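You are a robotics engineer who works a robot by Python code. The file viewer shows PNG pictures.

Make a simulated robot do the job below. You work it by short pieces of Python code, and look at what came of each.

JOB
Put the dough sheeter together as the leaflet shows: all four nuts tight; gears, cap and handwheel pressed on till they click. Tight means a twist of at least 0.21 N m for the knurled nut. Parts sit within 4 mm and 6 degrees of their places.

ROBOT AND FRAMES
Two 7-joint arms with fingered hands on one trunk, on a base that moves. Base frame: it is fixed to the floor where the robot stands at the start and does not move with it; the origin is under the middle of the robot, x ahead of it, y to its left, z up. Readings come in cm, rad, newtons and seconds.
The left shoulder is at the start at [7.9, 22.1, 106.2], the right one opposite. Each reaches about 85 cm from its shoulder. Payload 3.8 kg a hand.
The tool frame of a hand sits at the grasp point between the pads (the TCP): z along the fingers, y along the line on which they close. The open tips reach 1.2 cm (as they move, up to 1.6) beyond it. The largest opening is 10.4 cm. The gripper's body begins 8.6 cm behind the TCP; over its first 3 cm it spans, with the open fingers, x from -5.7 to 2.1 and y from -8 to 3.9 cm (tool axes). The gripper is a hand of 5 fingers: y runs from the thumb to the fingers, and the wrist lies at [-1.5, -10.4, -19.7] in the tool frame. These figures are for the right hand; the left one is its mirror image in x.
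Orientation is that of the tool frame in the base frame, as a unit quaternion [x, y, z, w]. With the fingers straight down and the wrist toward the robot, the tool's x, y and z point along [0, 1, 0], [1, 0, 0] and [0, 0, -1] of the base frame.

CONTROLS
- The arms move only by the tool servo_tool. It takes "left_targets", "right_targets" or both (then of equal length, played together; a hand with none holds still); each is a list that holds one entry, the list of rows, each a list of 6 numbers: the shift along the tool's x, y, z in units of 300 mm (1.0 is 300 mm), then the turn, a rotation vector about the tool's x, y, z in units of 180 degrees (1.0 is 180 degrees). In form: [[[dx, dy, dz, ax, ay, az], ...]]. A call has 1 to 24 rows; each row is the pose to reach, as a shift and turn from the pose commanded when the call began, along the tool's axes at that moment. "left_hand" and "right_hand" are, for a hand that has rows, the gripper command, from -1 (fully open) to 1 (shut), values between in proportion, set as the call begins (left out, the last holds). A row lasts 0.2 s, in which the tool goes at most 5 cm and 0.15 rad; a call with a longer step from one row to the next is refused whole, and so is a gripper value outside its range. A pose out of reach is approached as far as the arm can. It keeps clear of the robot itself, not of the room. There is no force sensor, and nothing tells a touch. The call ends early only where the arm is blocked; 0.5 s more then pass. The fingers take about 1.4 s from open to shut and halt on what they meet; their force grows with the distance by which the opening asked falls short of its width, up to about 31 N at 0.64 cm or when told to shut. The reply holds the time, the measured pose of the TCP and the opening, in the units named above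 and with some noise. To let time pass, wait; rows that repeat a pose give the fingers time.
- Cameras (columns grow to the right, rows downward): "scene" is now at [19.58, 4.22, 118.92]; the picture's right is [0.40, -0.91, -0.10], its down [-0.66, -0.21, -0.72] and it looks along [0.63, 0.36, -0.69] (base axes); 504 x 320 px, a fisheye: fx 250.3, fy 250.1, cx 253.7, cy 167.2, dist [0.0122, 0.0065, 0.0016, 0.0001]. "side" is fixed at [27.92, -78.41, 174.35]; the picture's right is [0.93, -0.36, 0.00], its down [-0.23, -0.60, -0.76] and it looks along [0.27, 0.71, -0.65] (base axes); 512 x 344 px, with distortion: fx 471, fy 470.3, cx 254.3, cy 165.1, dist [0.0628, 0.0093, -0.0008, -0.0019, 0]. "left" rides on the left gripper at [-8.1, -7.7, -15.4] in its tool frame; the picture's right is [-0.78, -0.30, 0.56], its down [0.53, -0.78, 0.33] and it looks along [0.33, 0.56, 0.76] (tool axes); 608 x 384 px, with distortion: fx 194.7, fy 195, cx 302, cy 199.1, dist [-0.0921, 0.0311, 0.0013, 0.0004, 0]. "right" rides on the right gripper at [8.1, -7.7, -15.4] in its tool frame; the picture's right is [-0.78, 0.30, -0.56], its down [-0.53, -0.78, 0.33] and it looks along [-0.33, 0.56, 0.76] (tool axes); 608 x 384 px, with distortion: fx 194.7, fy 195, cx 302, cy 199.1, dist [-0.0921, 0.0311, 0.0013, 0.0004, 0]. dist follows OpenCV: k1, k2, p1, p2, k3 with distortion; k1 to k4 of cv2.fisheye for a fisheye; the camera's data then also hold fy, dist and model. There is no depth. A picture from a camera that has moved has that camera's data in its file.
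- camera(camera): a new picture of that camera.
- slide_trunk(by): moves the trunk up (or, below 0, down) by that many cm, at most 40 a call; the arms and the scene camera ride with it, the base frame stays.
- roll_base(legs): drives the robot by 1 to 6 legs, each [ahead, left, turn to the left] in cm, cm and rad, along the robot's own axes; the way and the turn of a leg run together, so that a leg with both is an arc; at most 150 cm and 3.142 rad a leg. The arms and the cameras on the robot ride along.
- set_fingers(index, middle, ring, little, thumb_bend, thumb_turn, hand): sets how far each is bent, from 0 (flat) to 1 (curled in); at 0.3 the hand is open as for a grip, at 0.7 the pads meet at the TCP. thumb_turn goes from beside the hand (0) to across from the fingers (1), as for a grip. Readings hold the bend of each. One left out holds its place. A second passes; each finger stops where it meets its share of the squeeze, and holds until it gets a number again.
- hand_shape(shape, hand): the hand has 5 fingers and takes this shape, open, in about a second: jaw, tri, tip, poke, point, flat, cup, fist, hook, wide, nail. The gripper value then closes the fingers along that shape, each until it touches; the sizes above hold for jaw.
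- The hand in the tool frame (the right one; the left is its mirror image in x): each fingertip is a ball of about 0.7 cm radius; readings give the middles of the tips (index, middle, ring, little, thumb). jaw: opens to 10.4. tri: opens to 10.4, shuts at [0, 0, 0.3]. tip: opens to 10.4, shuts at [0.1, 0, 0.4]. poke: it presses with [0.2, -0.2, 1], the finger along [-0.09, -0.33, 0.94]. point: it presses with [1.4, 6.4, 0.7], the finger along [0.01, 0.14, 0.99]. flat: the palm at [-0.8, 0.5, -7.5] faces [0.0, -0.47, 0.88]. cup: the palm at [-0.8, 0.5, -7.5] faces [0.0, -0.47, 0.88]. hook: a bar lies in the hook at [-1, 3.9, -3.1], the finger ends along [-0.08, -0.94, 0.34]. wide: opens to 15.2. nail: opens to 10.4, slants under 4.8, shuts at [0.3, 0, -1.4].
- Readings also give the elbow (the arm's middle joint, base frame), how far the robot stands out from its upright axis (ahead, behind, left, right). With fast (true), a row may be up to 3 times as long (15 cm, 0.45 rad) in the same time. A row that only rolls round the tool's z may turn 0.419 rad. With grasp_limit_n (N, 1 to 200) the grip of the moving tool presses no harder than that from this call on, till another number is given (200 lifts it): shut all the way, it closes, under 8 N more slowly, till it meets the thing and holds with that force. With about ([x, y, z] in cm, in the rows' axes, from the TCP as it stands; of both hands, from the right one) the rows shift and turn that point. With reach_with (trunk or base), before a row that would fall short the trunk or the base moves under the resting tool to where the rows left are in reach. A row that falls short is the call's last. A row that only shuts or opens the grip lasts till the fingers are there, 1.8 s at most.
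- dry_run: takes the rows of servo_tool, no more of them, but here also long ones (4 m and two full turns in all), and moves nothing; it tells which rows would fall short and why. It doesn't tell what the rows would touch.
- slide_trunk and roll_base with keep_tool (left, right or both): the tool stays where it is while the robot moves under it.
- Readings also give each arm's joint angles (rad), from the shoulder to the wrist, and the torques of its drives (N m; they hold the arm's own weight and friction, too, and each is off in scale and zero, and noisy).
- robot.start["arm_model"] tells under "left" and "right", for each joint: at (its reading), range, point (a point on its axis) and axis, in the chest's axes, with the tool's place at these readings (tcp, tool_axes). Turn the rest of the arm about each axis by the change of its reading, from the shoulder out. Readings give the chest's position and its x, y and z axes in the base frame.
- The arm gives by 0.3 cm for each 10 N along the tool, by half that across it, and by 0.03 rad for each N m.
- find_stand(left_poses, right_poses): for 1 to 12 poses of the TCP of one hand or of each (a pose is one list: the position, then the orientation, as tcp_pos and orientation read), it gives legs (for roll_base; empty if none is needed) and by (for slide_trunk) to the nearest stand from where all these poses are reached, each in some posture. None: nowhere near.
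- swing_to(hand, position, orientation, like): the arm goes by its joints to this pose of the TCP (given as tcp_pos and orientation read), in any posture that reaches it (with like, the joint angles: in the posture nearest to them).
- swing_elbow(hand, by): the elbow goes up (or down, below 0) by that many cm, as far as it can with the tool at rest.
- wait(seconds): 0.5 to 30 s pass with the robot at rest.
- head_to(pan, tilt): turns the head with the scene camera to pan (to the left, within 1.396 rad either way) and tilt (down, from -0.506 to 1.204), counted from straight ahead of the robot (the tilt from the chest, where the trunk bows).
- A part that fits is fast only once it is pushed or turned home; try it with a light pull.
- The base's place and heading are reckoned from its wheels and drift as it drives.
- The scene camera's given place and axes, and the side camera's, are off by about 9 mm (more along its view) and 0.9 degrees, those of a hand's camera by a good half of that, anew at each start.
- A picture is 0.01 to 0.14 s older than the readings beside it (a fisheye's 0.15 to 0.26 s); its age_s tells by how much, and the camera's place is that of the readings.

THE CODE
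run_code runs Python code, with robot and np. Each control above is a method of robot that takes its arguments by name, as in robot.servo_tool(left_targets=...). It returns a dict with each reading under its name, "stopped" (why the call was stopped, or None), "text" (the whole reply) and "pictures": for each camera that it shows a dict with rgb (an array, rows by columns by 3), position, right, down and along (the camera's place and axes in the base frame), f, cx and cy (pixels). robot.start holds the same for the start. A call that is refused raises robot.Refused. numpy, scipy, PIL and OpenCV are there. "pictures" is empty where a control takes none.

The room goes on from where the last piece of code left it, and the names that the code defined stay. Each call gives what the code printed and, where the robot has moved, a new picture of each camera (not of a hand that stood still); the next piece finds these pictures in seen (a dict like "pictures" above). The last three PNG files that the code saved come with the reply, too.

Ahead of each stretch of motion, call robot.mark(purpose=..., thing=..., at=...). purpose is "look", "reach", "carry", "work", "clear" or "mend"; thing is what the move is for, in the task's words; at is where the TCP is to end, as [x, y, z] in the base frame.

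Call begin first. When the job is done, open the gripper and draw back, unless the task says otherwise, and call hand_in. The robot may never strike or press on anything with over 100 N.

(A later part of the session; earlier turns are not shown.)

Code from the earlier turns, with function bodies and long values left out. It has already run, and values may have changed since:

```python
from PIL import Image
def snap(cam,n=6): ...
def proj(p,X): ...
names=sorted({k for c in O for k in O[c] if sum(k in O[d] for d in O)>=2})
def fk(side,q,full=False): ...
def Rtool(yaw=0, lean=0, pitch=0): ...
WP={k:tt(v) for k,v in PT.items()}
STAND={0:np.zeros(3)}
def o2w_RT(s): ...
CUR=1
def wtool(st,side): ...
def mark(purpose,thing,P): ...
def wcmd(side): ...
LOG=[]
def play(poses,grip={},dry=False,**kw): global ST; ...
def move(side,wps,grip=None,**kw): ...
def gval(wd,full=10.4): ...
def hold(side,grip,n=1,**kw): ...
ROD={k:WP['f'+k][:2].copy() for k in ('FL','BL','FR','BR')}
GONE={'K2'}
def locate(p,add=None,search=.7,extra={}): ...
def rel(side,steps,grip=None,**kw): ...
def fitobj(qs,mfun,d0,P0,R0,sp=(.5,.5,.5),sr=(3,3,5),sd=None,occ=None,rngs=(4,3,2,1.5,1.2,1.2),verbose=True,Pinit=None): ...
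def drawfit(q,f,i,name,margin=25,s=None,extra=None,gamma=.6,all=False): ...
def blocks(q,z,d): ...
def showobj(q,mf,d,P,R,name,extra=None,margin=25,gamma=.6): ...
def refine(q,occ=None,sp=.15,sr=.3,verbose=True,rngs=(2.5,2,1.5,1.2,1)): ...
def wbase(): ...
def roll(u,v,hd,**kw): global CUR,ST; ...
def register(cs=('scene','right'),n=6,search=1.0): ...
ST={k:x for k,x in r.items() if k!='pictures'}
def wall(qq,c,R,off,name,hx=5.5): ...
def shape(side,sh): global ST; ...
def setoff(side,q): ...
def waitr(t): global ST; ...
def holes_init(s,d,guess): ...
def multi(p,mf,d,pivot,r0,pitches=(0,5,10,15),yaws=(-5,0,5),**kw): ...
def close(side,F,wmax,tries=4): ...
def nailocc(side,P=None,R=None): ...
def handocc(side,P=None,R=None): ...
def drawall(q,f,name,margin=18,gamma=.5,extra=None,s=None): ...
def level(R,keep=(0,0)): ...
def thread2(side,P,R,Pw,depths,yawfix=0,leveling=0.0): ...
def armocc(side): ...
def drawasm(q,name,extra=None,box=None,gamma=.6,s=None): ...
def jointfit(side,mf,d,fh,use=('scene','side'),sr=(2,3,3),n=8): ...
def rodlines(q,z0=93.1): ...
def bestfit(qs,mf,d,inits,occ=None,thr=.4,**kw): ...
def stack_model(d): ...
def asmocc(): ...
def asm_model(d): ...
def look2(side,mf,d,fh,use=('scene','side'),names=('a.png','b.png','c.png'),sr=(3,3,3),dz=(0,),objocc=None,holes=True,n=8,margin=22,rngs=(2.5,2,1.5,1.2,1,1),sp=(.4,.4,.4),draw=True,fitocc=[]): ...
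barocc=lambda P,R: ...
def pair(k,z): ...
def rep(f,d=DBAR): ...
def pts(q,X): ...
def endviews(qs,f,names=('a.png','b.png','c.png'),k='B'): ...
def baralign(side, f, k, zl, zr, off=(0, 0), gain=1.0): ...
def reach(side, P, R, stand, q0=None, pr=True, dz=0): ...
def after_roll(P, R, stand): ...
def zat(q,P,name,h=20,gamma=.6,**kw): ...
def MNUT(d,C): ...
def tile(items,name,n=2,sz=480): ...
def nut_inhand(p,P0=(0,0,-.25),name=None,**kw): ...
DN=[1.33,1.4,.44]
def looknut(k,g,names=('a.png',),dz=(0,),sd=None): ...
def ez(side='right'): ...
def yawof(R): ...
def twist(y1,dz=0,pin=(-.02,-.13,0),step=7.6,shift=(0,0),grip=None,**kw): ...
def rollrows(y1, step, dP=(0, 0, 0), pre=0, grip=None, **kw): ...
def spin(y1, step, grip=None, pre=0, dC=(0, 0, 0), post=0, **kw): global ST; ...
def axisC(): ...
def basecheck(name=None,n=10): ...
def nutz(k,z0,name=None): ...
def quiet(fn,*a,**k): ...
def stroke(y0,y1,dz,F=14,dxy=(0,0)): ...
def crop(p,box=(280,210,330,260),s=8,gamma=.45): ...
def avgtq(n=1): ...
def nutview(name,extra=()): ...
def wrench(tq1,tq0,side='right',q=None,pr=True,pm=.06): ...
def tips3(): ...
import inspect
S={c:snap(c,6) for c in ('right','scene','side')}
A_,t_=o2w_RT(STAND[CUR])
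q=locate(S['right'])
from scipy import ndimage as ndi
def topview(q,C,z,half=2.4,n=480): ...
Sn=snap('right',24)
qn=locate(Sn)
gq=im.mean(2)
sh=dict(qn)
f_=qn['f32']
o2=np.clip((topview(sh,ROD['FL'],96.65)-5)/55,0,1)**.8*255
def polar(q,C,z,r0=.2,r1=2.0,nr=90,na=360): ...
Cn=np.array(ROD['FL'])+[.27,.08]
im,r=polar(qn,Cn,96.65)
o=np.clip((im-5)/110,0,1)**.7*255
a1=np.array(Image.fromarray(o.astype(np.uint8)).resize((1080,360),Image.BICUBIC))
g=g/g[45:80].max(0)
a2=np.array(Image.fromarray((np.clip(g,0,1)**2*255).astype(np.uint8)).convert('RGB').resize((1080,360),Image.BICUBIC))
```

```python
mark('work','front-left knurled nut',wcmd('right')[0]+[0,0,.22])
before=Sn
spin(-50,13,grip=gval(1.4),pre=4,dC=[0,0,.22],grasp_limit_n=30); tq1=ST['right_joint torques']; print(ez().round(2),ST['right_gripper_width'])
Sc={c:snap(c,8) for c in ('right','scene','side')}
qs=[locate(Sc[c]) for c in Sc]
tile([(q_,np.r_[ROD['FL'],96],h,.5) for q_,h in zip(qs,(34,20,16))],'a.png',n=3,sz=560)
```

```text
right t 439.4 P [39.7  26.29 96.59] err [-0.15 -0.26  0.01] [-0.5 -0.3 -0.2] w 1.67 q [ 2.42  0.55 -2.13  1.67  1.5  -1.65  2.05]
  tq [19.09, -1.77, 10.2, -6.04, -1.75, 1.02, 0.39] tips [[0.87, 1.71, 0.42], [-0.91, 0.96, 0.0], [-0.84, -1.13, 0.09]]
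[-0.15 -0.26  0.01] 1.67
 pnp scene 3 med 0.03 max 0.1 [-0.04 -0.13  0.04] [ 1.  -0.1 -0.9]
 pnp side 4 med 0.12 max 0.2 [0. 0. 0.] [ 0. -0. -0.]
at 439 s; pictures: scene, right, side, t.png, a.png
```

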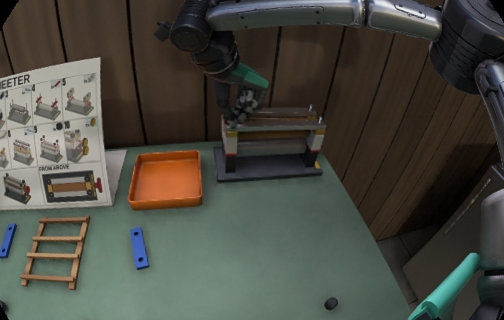

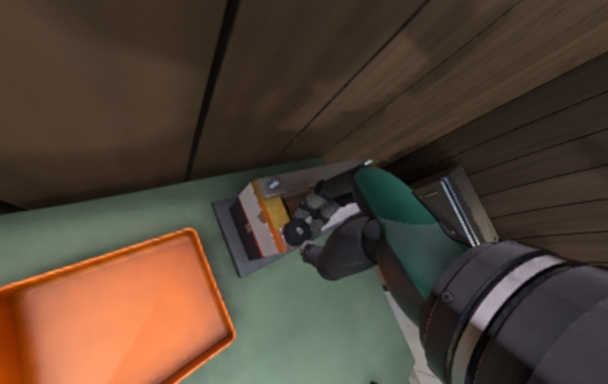

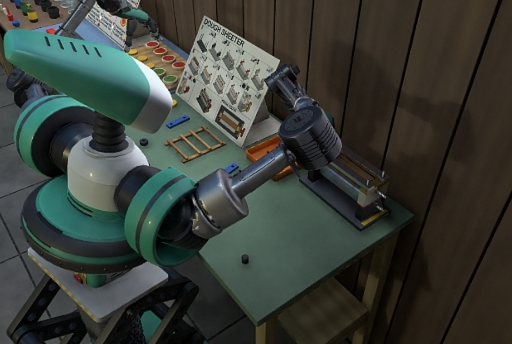

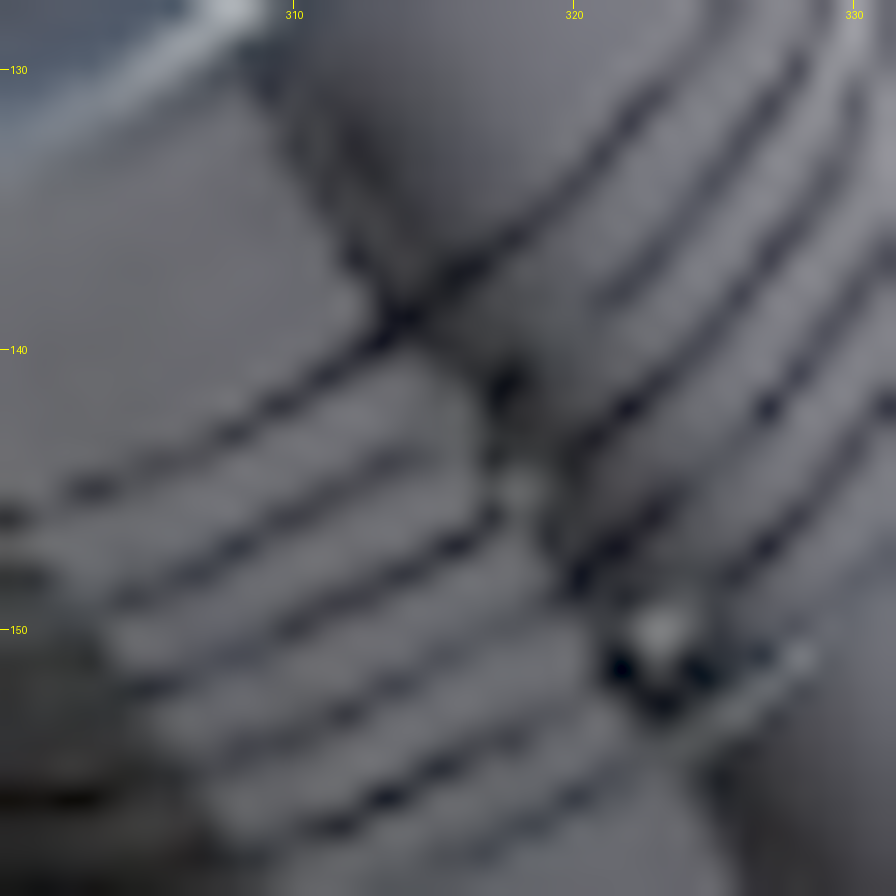

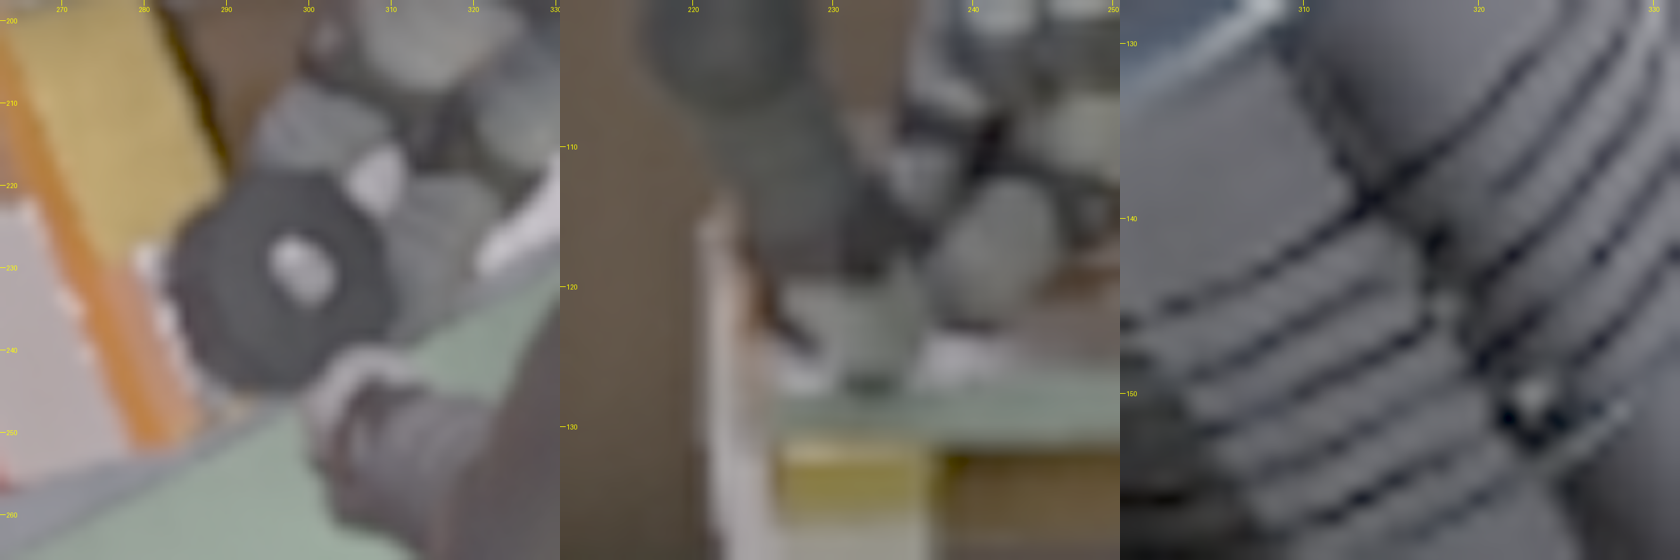

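```python
rs=[robot.camera(camera='right') for i in range(12)]
T=np.array([r['right_joint torques'] for r in rs]); print(T.mean(0).round(3),T.std(0).round(3),rs[0]['t'],rs[-1]['t']); print(rs[-1]['right_fingertips'],rs[-1]['right_gripper_width'],rs[-1]['right_bend'])
tqA=T.mean(0)
fa=nut_inhand(snap('right',10),(0.3,0,-.1),'a.png')
x=wrench(tqA,[17.4,-.9,8.3,-3.6,-.42,-.36,-.05])
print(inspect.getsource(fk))
```

```text
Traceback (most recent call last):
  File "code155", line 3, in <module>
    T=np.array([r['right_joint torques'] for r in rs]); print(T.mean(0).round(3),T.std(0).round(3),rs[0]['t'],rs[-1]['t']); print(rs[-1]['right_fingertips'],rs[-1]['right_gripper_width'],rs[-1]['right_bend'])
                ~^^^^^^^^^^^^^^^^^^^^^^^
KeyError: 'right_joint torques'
at 439 s; pictures: none, as the robot has not moved
```

```python
print(rs[0].keys())
fa=nut_inhand(snap('right',10),(0.3,0,-.1),'a.png')
x=wrench(tq1,[17.4,-.9,8.3,-3.6,-.42,-.36,-.05])
p,r,ax,pt=fk('right',np.array(ST['right_joint angles']),True)
print((ax@r).round(2)); print(((np.cross(ax,p-pt))@r).round(1))
```

```text
dict_keys(['stopped', 'text', 'taken', 'pictures'])
fit n [35] med 0.23 px dP [ 0.19 -0.   -0.02] dR [-0.8  0.   0. ] sd [0.05 0.05 0.1 ] [1.6 1.4 0. ] d 
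 nut in tool [ 0.49  0.   -0.08] [-0.8  0.   0. ]
  tool F [ 8.8  1.6 -2.1] twist cw 0.13 +- 0.06 res [-0.5 -0.5  0.3 -0.9  0.2 -0.2 -0.1]
[[-0.46  0.89  0.01]
 [ 0.52  0.27  0.81]
 [ 0.37  0.78 -0.5 ]
 [-0.04 -0.52 -0.85]
 [ 0.88 -0.42  0.21]
 [ 0.46  0.71 -0.53]
 [-0.    0.6   0.8 ]]
[[  9.8   5.6 -50. ]
 [-14.   31.   -1.1]
 [ 19.2 -26.8 -27.9]
 [-14.  -26.2  16.6]
 [-10.4 -17.1   9.9]
 [ 19.5  -9.9   3.8]
 [  3.5   1.2  -0.9]]
at 439 s; pictures: a.png
```

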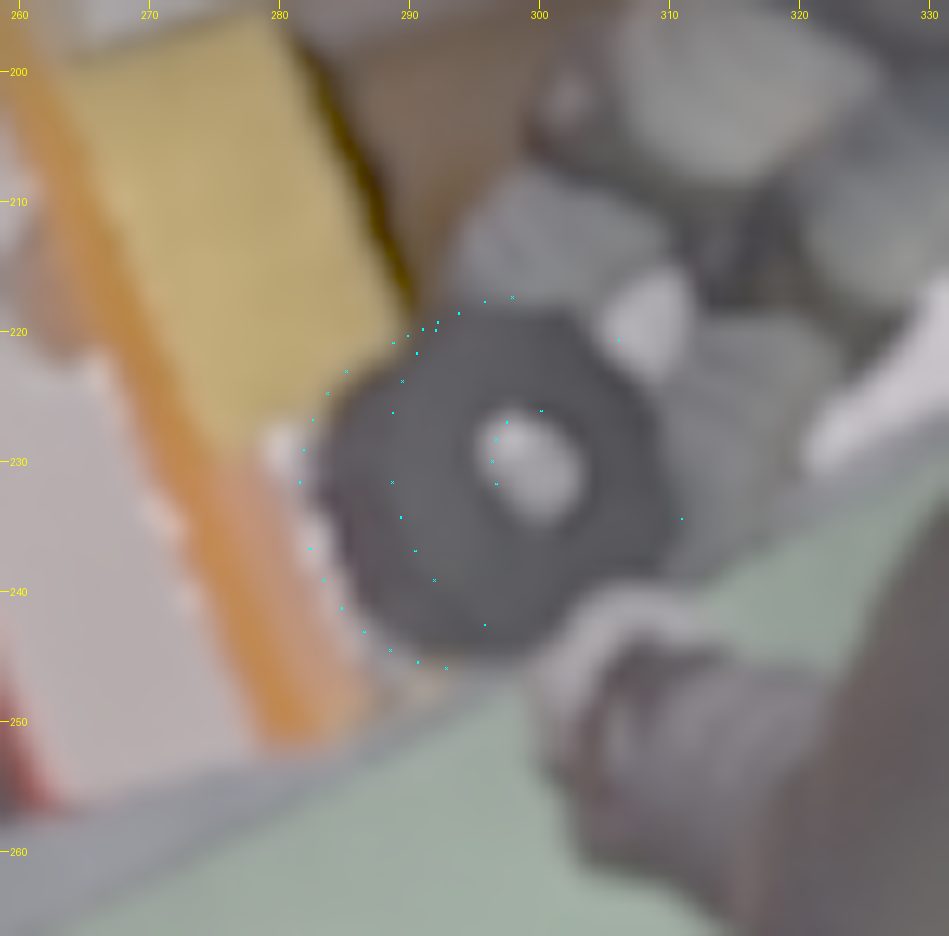

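```python
Sn2=snap('right',30); qn2=locate(Sn2)
def cen(q,C0,z=96.65):
    return C0
def rect(q,C,z=96.65,lo=8,hi=110,sharp=1.0):
    sh=dict(q); f_=q['f32']; sh['f32']=f_+sharp*(f_-ndi.gaussian_filter(f_,(1.2,1.2,0)))
    im=topview(sh,C,z,2.6,600); g=im@np.array([.3,.59,.11]); g0=np.median(g[230:260,230:370]) 
    return (np.clip((g-lo)/(hi-lo),0,1)**.6*255).astype(np.uint8)
Image.fromarray(np.hstack([rect(qn,np.array(ROD['FL'])+[.27,.08]),rect(qn2,ROD['FL'])])).save('a.png')
allp=[]
def walk(n,v,d=0):
    if isinstance(v,dict):
        if 'rgb' in v and 'position' in v: allp.append((n,v)); return
        if d<3:
            for k,x in v.items(): walk(n+'.'+str(k),x,d+1)
    elif isinstance(v,(list,tuple)) and d<3 and len(v)<12:
        for k,x in enumerate(v): walk(n+'[%d]'%k,x,d+1)
for k,v in list(globals().items()):
    if k not in('allp','__builtins__'): walk(k,v)
for n,v in allp: print(n,v.get('cam'),np.round(v['position'],0),end=' | ')
```

```text
seen.scene None [ 39.   7. 121.] | seen.right None [ 79.  23. 112.] | seen.left None [ 42.  59. 121.] | seen.side None [ 28. -78. 174.] | v.right right [ 72.   5. 112.] | v.scene scene [ 39.   7. 121.] | v.side side [ 28. -78. 174.] | S0.scene scene [ 20.   4. 119.] | S0.side side [ 28. -78. 174.] | S0.left left [ 40.  21. 127.] | S0.right right [ 46. -10. 124.] | q right [ 32.  35. 112.] | Q.scene scene [ 20.   4. 119.] | Q.side side [ 28. -78. 175.] | Q.left left [ 40.  21. 126.] | Q.right right [ 46. -10. 124.] | R_ right [ 46. -10. 124.] | L_ left [ 40.  21. 126.] | S_ scene [ 20.   4. 119.] | D_ side [ 28. -78. 175.] | K.S.right right [ 80.  23. 112.] | K.S.scene scene [ 39.   7. 121.] | K.S.side side [ 28. -78. 174.] | K.qs[0] right [ 42.  38. 113.] | K.qs[1] scene [ -1.  33. 121.] | K.qs[2] side [-35. -45. 175.]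 | s1c scene [ 15.  -0. 114.] | qa[0] right [ 23.  11. 104.] | qa[1] right [ 21.  24. 120.] | qa[2] right [  0.  15. 124.] | qa[3] right [ -8.   9. 120.] | qa[4] scene [ -6.  32. 132.] | qa[5] left [  3.  47. 126.] | S1.scene scene [ 15.   0. 115.] | S1.side side [ 28. -78. 174.] | S1.right right [ 39. -18. 119.] | q1 right [ 39. -18. 120.] | q2.scene scene [  0.  34. 121.] | q2.right right [ 35.  26. 108.] | q2.side side [-35. -46. 175.] | S2.scene scene [ 10.   0. 126.] | S2.side side [ 28. -78. 174.] | S2.left left [ 40.  21. 137.] | S3.scene scene [ 35.   5. 132.] | S3.side side [ 28. -78. 174.] | S3.left left [ 46.  39. 137.] | S3.right right [ 63.   4. 119.] | S4.scene scene [ 35.   5. 132.] | S4.right right [ 69.  -8. 104.] | S4.side side [ 28. -78. 174.] | qt right [  8.  -8. -16.] | qs[0] right [ 41.  38. 112.] | qs[1] scene [ -1.  33. 121.] | qs[2] side [-35. -45. 175.] | sd side [ 28. -78. 174.] | S5.scene scene [ 35.   5. 132.] | S5.right right [ 69.  -8. 101.] | S6.scene scene [ 39.   7. 120.] | S6.right right [ 81. -17. 118.] | S6.side side [ 28. -78. 174.] | q6.right right [ 33.  -1. 119.] | q6.scene scene [ -1.  33. 120.] | ivs[0][1] scene [ 20.   4. 119.] | ivs[1][1] side [ 28. -78. 174.] | ivs[2][1] left [ 40.  21. 127.] | ivs[3][1] right [ 46. -10. 124.] | ivs[4][1] right [ 39. -18. 119.] | ivs[5][1] right [ 63.   4. 119.] | ivs[6][1] scene [ 35.   5. 132.] | ivs[7][1] right [ 69.  -8. 104.] | ivs[8][1] right [ 69.  -8. 101.] | ivs[9][1] right [ 81. -17. 118.] | ivs[10][1] scene [ 39.   7. 120.] | S.right right [ 71.  18. 112.] | S.scene scene [ 39.   7. 121.] | S.side side [ 28. -78. 174.] | SK1.scene scene [ 39.   7. 121.] | SK1.right right [ 59.   8. 101.] | qK1 right [ 18.  28. 102.] | qL left [ 14.  62. 127.] | qS scene [ -1.  33. 120.] | SL1.scene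 scene [ 39.   7. 120.] | SL1.right right [ 40.  46. 104.] | SL1.left left [ 42.  59. 121.] | qL1.scene scene [ -1.  33. 120.] | qL1.right right [ 10.  71. 105.] | qL1.left left [ 15.  83. 121.] | qq scene [ -1.  33. 121.] | qr right [ 35.  26. 104.] | qd side [-35. -45. 175.] | qs_ scene [ -1.  33. 121.] | q0 right [ 6. 22. 97.] | SB2.right right [ 22.  59. 104.] | SB2.scene scene [ 12.  30. 121.] | SB2.side side [ 28. -78. 174.] | SB2.left left [ 12.  82. 121.] | qB2.right right [ -3.  88. 104.] | qB2.scene scene [-21.  63. 121.] | qB2.side side [-35. -45. 175.] | qB2.left left [ -8. 113. 121.] | SB3 right [23. 59. 97.] | qB3 right [-3. 88. 97.] | pr_ right [ 23.  19. 103.] | QS0 side [-35. -45. 175.] | ps scene [ 39.   7. 121.] | before right [ 71.  18. 112.] | after.right right [ 72.   5. 112.] | after.scene scene [ 39.   7. 121.] | after.side side [ 28. -78. 174.] | Sn right [ 71.  18. 112.] | qn right [ 32.  35. 112.] | sh right [ 32.  35. 112.] | Sc.right right [ 79.  23. 112.] | Sc.scene scene [ 39.   7. 121.] | Sc.side side [ 28. -78. 174.] | Sn2 right [ 79.  23. 112.] | qn2 right [ 41.  38. 112.] |
at 439 s; pictures: a.png
```

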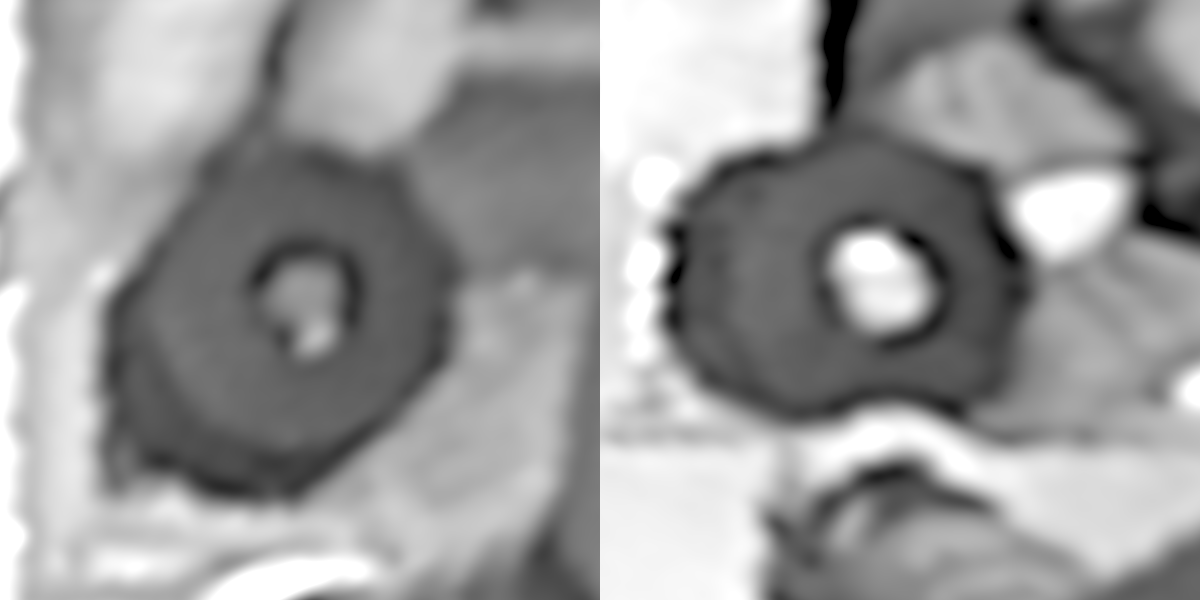

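```python
def rd(tag=''):
    ft=np.array(ST['right_fingertips'])[[0,1,4]]; P,R=wcmd('right')
    print(tag,'%.1f y%4.0f z%.2f e%s w%.2f'%(ST['t'],yawof(R),P[2],(R.T@ez()).round(2),ST['right_gripper_width']),' '.join('(%.2f %.2f %.2f)'%tuple(x) for x in ft),ST['right_joint torques']); return np.array(ST['right_joint torques'])
a=rd(); waitr(.5); b=rd()
quiet(hold,'right',gval(3.8)); c=rd()
wrench(a,c); wrench(b,c)
quiet(spin,42,17,dC=[0,0,-.13],pre=1); t42=rd()
fb=nut_inhand(snap('right',10),(0,-.1,-.25),'a.png')
```

```text
439.4 y -50 z96.58 e[-0.28  0.11 -0.01] w1.67 (0.87 1.71 0.42) (-0.91 0.96 0.00) (-0.84 -1.13 0.09) [19.09, -1.77, 10.2, -6.04, -1.75, 1.02, 0.39]
 439.9 y -50 z96.58 e[-0.28  0.14  0.01] w1.76 (0.87 1.71 0.42) (-0.91 0.96 0.00) (-0.89 -1.05 0.00) [19.35, -1.69, 10.56, -5.47, -1.58, 0.89, 0.35]
 441.2 y -50 z96.58 e[ 0.09  0.02 -0.07] w3.75 (0.97 2.63 0.44) (-0.86 2.60 0.38) (-0.06 -2.69 0.27) [17.2, 0.04, 8.09, -3.8, -0.53, -0.38, -0.08]
  tool F [ 8.7  0.6 -2.5] twist cw 0.17 +- 0.06 res [-0.4 -1.5 -0.1 -0.8 -0.  -0.4 -0. ]
  tool F [ 7.7 -0.5 -3.3] twist cw 0.17 +- 0.06 res [-0.4 -1.1  0.1 -0.1 -0.3 -0.4  0. ]
 443.3 y  42 z96.45 e[-0.23 -0.04 -0.06] w3.75 (0.97 2.63 0.44) (-0.86 2.60 0.38) (-0.06 -2.69 0.27) [15.13, -3.4, 10.14, -2.99, 0.1, 0.74, 0.01]
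fit n [53] med 0.22 px dP [ 0.03 -0.19  0.08] dR [1.3 0.5 0. ] sd [0.05 0.05 0.09] [1.3 1.3 0. ] d 
 nut in tool [ 0.03  0.09 -0.33] [1.3 0.5 0. ]
at 443 s; pictures: scene, right, side, a.png
```

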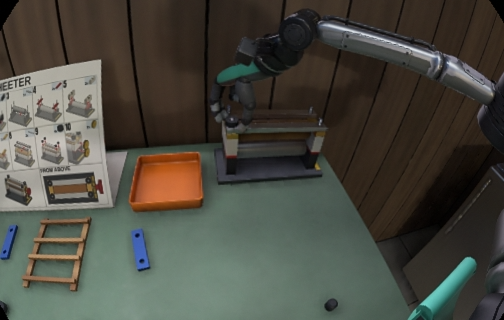

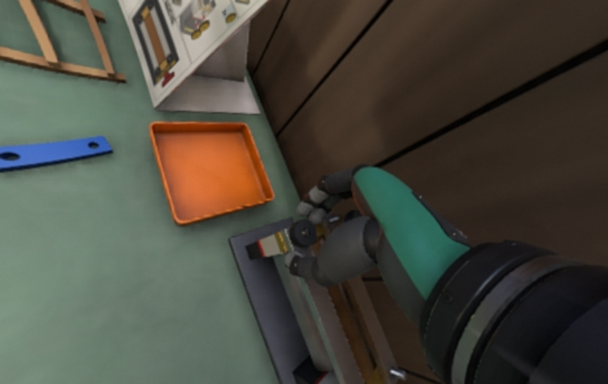

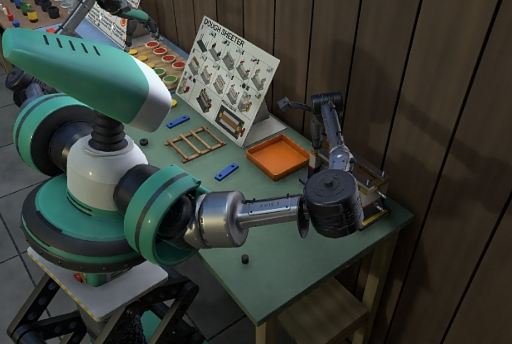

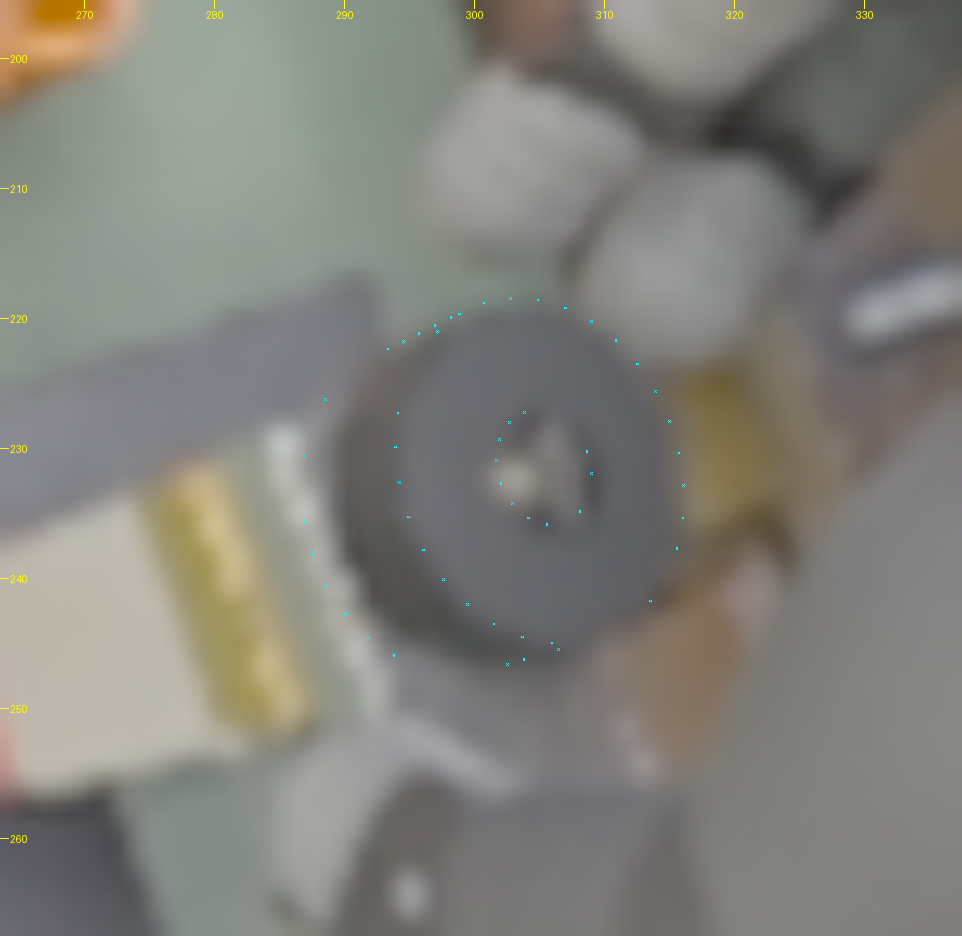

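```python
mark('work','front-left knurled nut',wcmd('right')[0])
P0,R0=wcmd('right')
PIN=np.array([-.2,-.05,0])
quiet(play,{'right':[(P0+R0@np.array([.2,0,0]),R0)]*2},{'right':gval(1.25)},grasp_limit_n=30); a=rd(); wrench(a,t42)
# unloaded torque as a function of yaw: readings at 69, 42, 0, -50
REFY=[-50,0,42,69]; REFT=np.array([[17.3,-.5,8.2,-3.7,-.5,-.38,-.06],[15.42,-2.2,9.33,-3.51,-.52,.18,-.05],[15.13,-3.4,10.14,-2.99,.1,.7,-.03],[15.47,-2.55,9.8,-2.25,.43,.6,-.05]])
def ref(y): return np.array([np.interp(y,REFY,REFT[:,i]) for i in range(7)])
for y in (33,24):
    quiet(spin,y,9); a=rd(); wrench(a,ref(y))
```

```text
444.1 y  42 z96.45 e[-0.02  0.07  0.03] w2.41 (0.93 1.69 0.29) (-0.83 1.78 0.32) (0.09 -1.59 0.25) [16.0, -2.3, 10.73, -3.2, -0.34, 1.2, -0.02]
  tool F [-1.3  1.8 -1.1] twist cw -0.02 +- 0.06 res [ 0.1  1.6 -0.1  1.5 -0.7  0.5  0.1]
 445.0 y  33 z96.45 e[-0.09  0.   -0.  ] w2.11 (0.79 1.65 0.32) (-0.84 1.87 0.22) (-0.10 -1.57 0.19) [16.63, -2.31, 10.48, -4.7, -0.95, 0.77, -0.03]
  tool F [-3.2  2.4 -1.6] twist cw 0.10 +- 0.06 res [ 0.3 -0.2 -0.1  0.9 -0.8 -0.1  0.1]
 445.9 y  24 z96.45 e[0.2  0.1  0.11] w1.83 (0.92 1.35 0.37) (-0.95 1.86 0.37) (-0.29 -1.57 0.23) [17.36, -1.11, 10.56, -5.78, -1.55, 0.27, 0.0]
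  tool F [-5.   2.8 -3.2] twist cw 0.20 +- 0.06 res [ 0.1 -0.1  0.1  1.1 -0.9 -0.2  0.1]
at 446 s; pictures: scene, right, side
```

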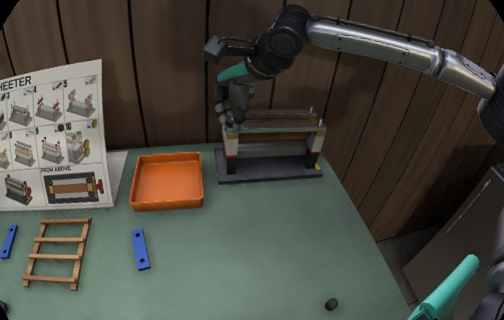

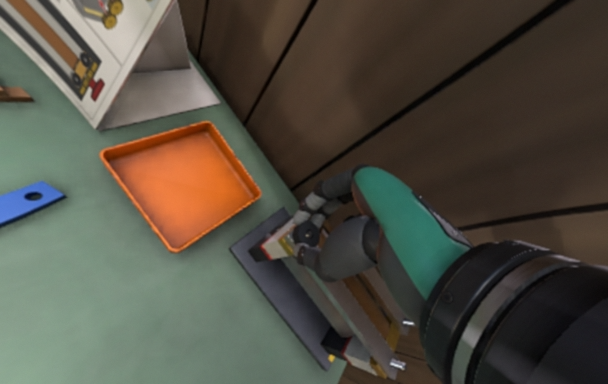

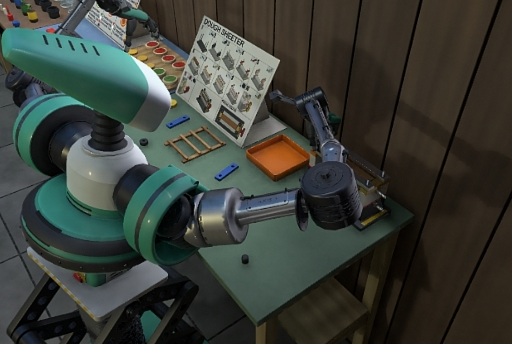

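```python
for y in (16,):
    quiet(spin,y,8); a=rd(); wrench(a,ref(y))
```

```text
446.8 y  16 z96.45 e[ 0.29 -0.07  0.03] w1.87 (0.79 1.24 0.24) (-0.96 1.91 0.44) (-0.29 -1.57 0.23) [17.14, -0.33, 9.15, -6.39, -1.85, -0.55, 0.02]
  tool F [-6.9  2.9 -2.4] twist cw 0.32 +- 0.06 res [ 0.4 -0.5 -0.2  1.1 -1.  -0.2  0.1]
at 447 s; pictures: scene, right, side
```

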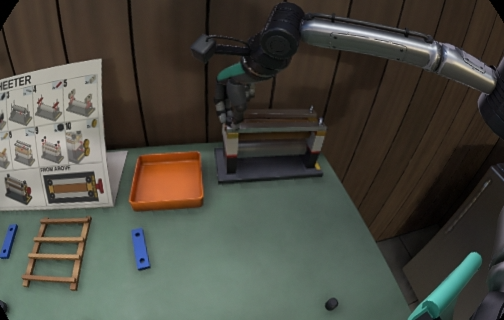

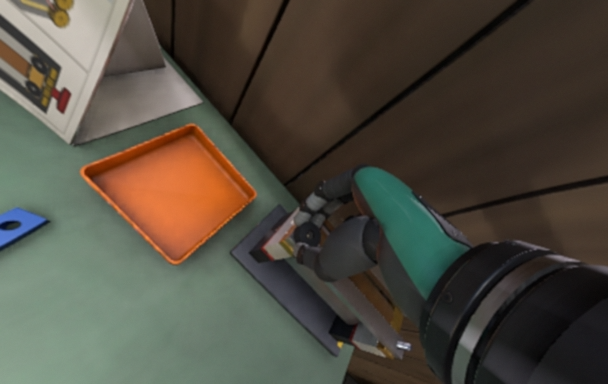

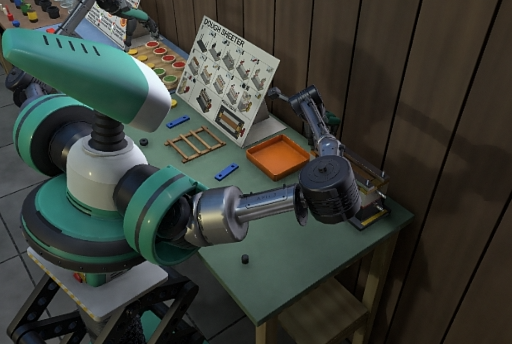

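```python
quiet(spin,8,8); b=rd(); wrench(b,ref(8))
quiet(hold,'right',gval(3.8)); c=rd(); wrench(b,c)
```

```text
447.7 y   8 z96.45 e[ 0.34 -0.02  0.09] w1.81 (0.72 1.16 0.23) (-0.67 2.05 0.40) (-0.42 -1.63 0.17) [17.04, -0.21, 8.72, -6.08, -1.7, -0.94, 0.13]
  tool F [-6.3  2.4 -2.5] twist cw 0.44 +- 0.06 res [ 0.4 -0.6 -0.3  1.  -0.9 -0.3  0.1]
 449.2 y   8 z96.45 e[ 0.05  0.19 -0.18] w3.86 (0.82 2.56 0.48) (-0.92 2.60 0.40) (0.03 -2.69 0.21) [15.13, -2.91, 9.45, -3.35, -0.47, 0.26, -0.06]
  tool F [-6.4  2.1 -2.9] twist cw 0.46 +- 0.06 res [ 0.5  0.1 -0.5  0.8 -0.5  0.   0.1]
at 449 s; pictures: scene, right, side
```

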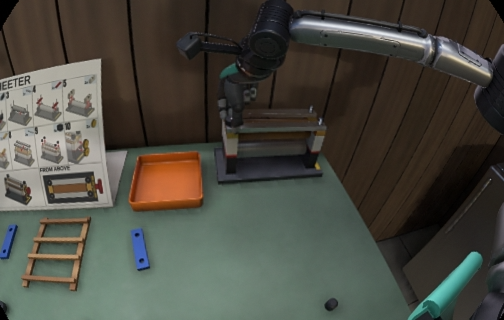

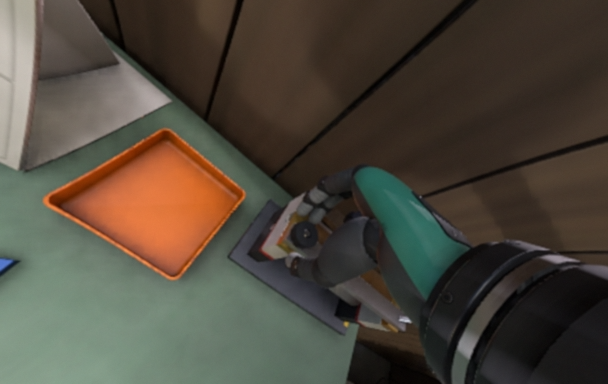

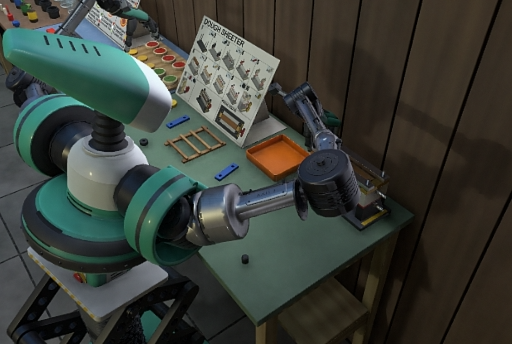

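```python
print(wbase(),np.degrees(wbase()[2]))
```

```text
[-20.643  33.273   0.214] 12.276992571730016
at 449 s; pictures: none, as the robot has not moved
```

```python
PIN=np.array([.08,-.05,0])
stN3=(-39.5,31,12.3)
PN=WP['N3'].copy(); Rp=Rtool(35); Ph=np.r_[PN[:2],87.2]
reach('right',Ph,Rp,stN3); reach('right',Ph-[0,0,4],Rp,stN3)
Pa,Ra=after_roll(Ph,Rp,stN3); print(Pa.round(1))
P0,R0=wcmd('right')
wp=[(P0+[0,0,3.2],R0,.6),(np.array([31,36,98.]),Rtool(22)),(Pa,Ra)]
move('right',wp,dry=True)
```

```text
(-39.5, 31, 12.3) [ 5.7 43.6 87.2] err 0.0 0.0 d 36 [ 1.78  0.57 -1.59  2.1   0.95 -1.3   1.22] elbow [  1.   4. 108.]
(-39.5, 31, 12.3) [ 5.7 43.6 83.2] err 0.0 0.0 d 36 [ 1.67  0.57 -1.61  2.09  0.82 -1.28  1.23] elbow [  0.   4. 105.]
[24.6 45.8 87.2]
every row is in reach
right fingertips at the last pose, as now bent (base frame): [[61.9, 28.8, 86.8], [63.2, 27.8, 86.8], [62.3, 24.2, 92.8], [63.1, 23.4, 93.4], [59.1, 24.2, 86.9]]
at 449 s; pictures: scene, side
```

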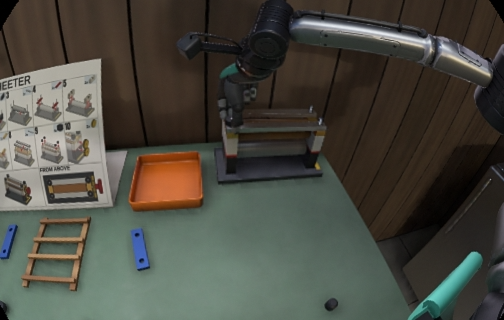

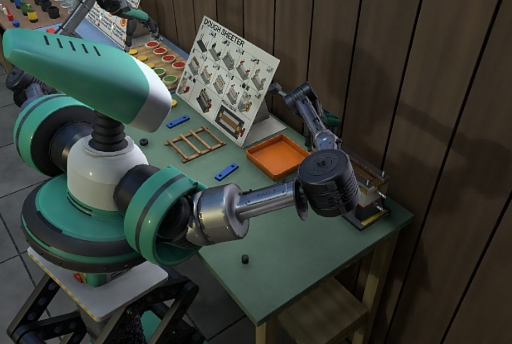

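```python
mark('clear','front-left knurled nut',P0+[0,0,3.2])
mark('reach','second knurled nut',np.r_[PN[:2],83.3])
move('right',wp,grip=gval(4.0)); roll(*stN3)
def seenut(name,z=83.58):
    S,q=register(n=8,search=1.5); Pt,Rtt=setoff('right',q['right'])
    f=fitobj([q['right']],MNUT,DN,np.r_[WP[name][:2],z],np.eye(3),occ=handocc('right',Pt,Rtt),sp=(.5,.5,.02),sr=(.01,.01,.01),rngs=(3,2,1.5,1.2,1))
    print('nut',f['P'].round(2),'tool',Pt.round(2)); drawfit(q['right'],f,0,'a.png',margin=30,gamma=.6); return f,Pt
f,Pt=seenut('N3')
```

```text
right t 452.2 P [24.75 45.84 87.29] err [ 0.17 -0.01  0.09] [ 0.1 -0.2 -0.2] w 4.03 q [ 2.28  0.46 -2.04  2.1   1.13 -0.96  1.45]
roll [-18.9    1.79   0.  ] None -> [-39.2  31.1] 12.2
Traceback (most recent call last):
  File "code165", line 6, in seenut
    S,q=register(n=8,search=1.5); Pt,Rtt=setoff('right',q['right'])
        ~~~~~~~~^^^^^^^^^^^^^^^^
  File "code46", line 10, in register
    S={c:snap(c,n) for c in cs}; obs={c:autoobs(wcam(S[c]),avail(),WP,search=search,thr=.28) for c in cs}; s0=STAND[CUR].copy()
                                        ~~~~~~~^^^^^^^^^^^^^^^^^^^^^^^^^^^^^^^^^^^^^^^^^^^^^
  File "code15", line 29, in autoobs
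    uv,s=findhole(q,pts[k],search=search,rad=.33 if k[0]=='N' else .37)
         ~~~~~~~~^^^^^^^^^^^^^^^^^^^^^^^^^^^^^^^^^^^^^^^^^^^^^^^^^^^^^^
  File "code15", line 10, in findhole
    I,gx,gy,uv=rect(p,c,ex,ey,h,h,res)
               ~~~~^^^^^^^^^^^^^^^^^^^
TypeError: rect() takes from 2 to 6 positional arguments but 7 were given
at 454 s; pictures: scene, right, left, side
```

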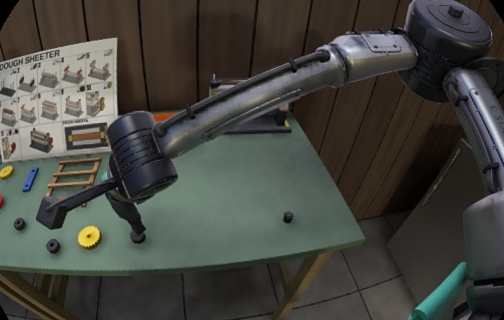

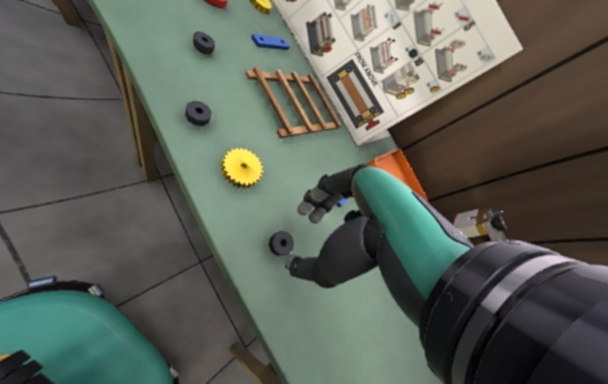

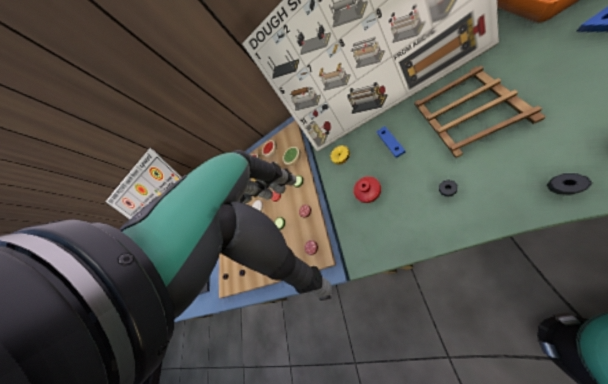

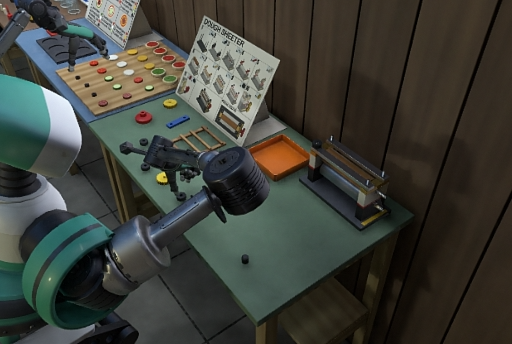

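```python
import linecache,ast
defs={}
for i in range(1,200):
    src=''.join(linecache.getlines('code%d'%i))
    if not src: continue
    try: tr=ast.parse(src)
    except Exception: continue
    for nd in tr.body:
        if isinstance(nd,ast.FunctionDef): defs.setdefault(nd.name,[]).append((i,ast.get_source_segment(src,nd)))
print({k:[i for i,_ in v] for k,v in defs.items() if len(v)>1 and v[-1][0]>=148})
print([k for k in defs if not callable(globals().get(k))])
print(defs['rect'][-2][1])
```

```text
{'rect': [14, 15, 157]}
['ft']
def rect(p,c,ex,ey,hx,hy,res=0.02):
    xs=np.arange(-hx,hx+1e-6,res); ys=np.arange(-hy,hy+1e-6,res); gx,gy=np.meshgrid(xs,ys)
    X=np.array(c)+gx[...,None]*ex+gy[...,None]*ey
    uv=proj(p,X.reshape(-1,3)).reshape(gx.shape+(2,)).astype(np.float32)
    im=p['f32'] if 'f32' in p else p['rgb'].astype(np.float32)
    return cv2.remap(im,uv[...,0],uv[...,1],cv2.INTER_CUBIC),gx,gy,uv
at 454 s; pictures: none, as the robot has not moved
```

```python
exec(defs['rect'][-2][1]); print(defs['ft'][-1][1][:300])
# which plain globals do the helpers rely on?
import builtins
use={}
for k,v in defs.items():
    fn=globals().get(k)
    if not callable(fn): continue
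    def names(co):
        s=set(co.co_names)
        for c_ in co.co_consts:
            if hasattr(c_,'co_names'): s|=names(c_)
        return s
    for nme in names(fn.__code__):
        if nme in globals() and not callable(globals()[nme]) and not inspect.ismodule(globals()[nme]): use.setdefault(nme,[]).append(k)
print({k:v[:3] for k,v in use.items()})
f,Pt=seenut('N3')
```

```text
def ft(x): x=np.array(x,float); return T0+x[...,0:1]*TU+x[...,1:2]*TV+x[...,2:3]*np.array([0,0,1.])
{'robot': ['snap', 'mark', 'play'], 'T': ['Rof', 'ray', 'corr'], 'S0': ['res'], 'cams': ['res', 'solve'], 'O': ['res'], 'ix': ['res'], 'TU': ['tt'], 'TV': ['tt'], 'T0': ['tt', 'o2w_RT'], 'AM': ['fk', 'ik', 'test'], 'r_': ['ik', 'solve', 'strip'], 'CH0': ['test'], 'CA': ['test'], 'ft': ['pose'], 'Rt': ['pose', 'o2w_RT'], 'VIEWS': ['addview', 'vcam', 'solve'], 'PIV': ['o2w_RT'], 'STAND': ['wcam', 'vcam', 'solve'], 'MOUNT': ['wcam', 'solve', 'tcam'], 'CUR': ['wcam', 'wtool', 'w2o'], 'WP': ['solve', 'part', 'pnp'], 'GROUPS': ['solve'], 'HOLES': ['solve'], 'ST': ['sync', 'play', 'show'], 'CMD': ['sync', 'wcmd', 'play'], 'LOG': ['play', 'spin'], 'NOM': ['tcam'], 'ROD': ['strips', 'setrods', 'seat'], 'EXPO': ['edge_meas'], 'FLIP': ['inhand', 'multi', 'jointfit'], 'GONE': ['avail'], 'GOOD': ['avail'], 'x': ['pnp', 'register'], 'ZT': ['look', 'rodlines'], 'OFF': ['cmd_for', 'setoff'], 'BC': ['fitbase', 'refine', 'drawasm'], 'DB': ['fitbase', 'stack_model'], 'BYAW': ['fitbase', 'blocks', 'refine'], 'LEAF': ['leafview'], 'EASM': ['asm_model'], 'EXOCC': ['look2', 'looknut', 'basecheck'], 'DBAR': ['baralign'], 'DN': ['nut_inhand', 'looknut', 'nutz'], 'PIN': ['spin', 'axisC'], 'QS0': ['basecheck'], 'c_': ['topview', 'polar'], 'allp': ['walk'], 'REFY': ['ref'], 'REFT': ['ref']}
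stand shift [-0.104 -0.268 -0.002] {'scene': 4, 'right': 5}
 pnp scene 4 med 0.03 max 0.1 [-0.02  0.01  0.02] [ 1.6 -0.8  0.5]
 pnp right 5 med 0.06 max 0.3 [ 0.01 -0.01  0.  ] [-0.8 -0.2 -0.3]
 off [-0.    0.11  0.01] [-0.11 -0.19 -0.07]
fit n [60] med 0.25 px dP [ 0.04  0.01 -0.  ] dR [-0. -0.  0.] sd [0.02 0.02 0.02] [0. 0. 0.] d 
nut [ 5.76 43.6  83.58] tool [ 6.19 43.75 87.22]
at 454 s; pictures: a.png
```

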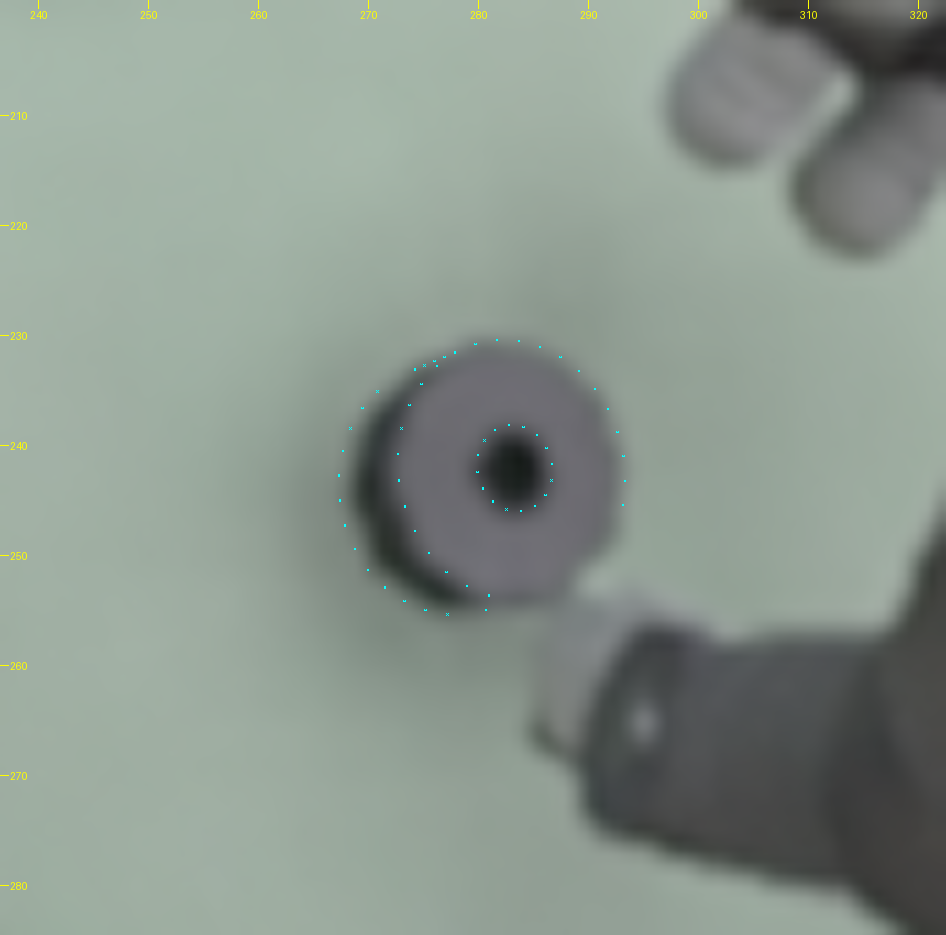

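```python
def picknut(name,f,Pt,lift=4):
    Pc,Rc=wcmd('right'); tgt=np.r_[f['P'][:2]+.1*Rc[:2,1],83.33]; P1=Pc+tgt-Pt
    move('right',[(P1+[0,0,1.5],Rc),(P1,Rc,.4)],nmin=4)
    close('right',14,2.75); GONE.add(name)
    mark('carry','knurled nut',np.r_[ROD[NEXT],97.1])
    rel('right',[(0,0,.8),(0,0,2.2),(0,0,lift)])
    print([ST['right_fingertips'][i] for i in (0,1,4)])
    return nut_inhand(snap('right',10),(0,-.13,-.22),'a.png')
NEXT='BR'; gN=picknut('N3',f,Pt)
```

```text
right t 456.3 P [ 5.63 43.49 83.25] err [-0.22 -0.06 -0.07] [ 0. -0.  0.] w 4.03 q [ 2.19  0.44 -2.08  2.1   0.99 -0.96  1.53]
right t 457.6 P [ 5.64 43.48 83.25] err [-0.21 -0.06 -0.07] [ 0.  -0.2 -0. ] w 2.2 q [ 2.19  0.44 -2.08  2.1   0.99 -0.96  1.53]
[[0.8, 1.58, 0.45], [-0.87, 1.72, 0.41], [-2.46, -0.72, -5.74], [-3.6, -0.79, -6.46], [-0.03, -1.92, 0.24]]
right t 458.7 P [ 5.68 43.6  87.39] err [-0.16  0.05  0.07] [ 0.  -0.2 -0. ] w 1.95 q [ 2.28  0.46 -2.03  2.12  1.13 -0.97  1.46]
[[0.91, 1.64, 0.41], [-0.86, 1.66, 0.42], [0.03, -1.86, 0.37]]
fit n [40] med 0.24 px dP [-0.15 -0.11  0.01] dR [-2.4  0.2  0. ] sd [0.05 0.06 0.1 ] [1.7 1.1 0. ] d 
 nut in tool [-0.15 -0.02 -0.23] [-2.4  0.2  0. ]
at 459 s; pictures: scene, right, side, a.png
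```

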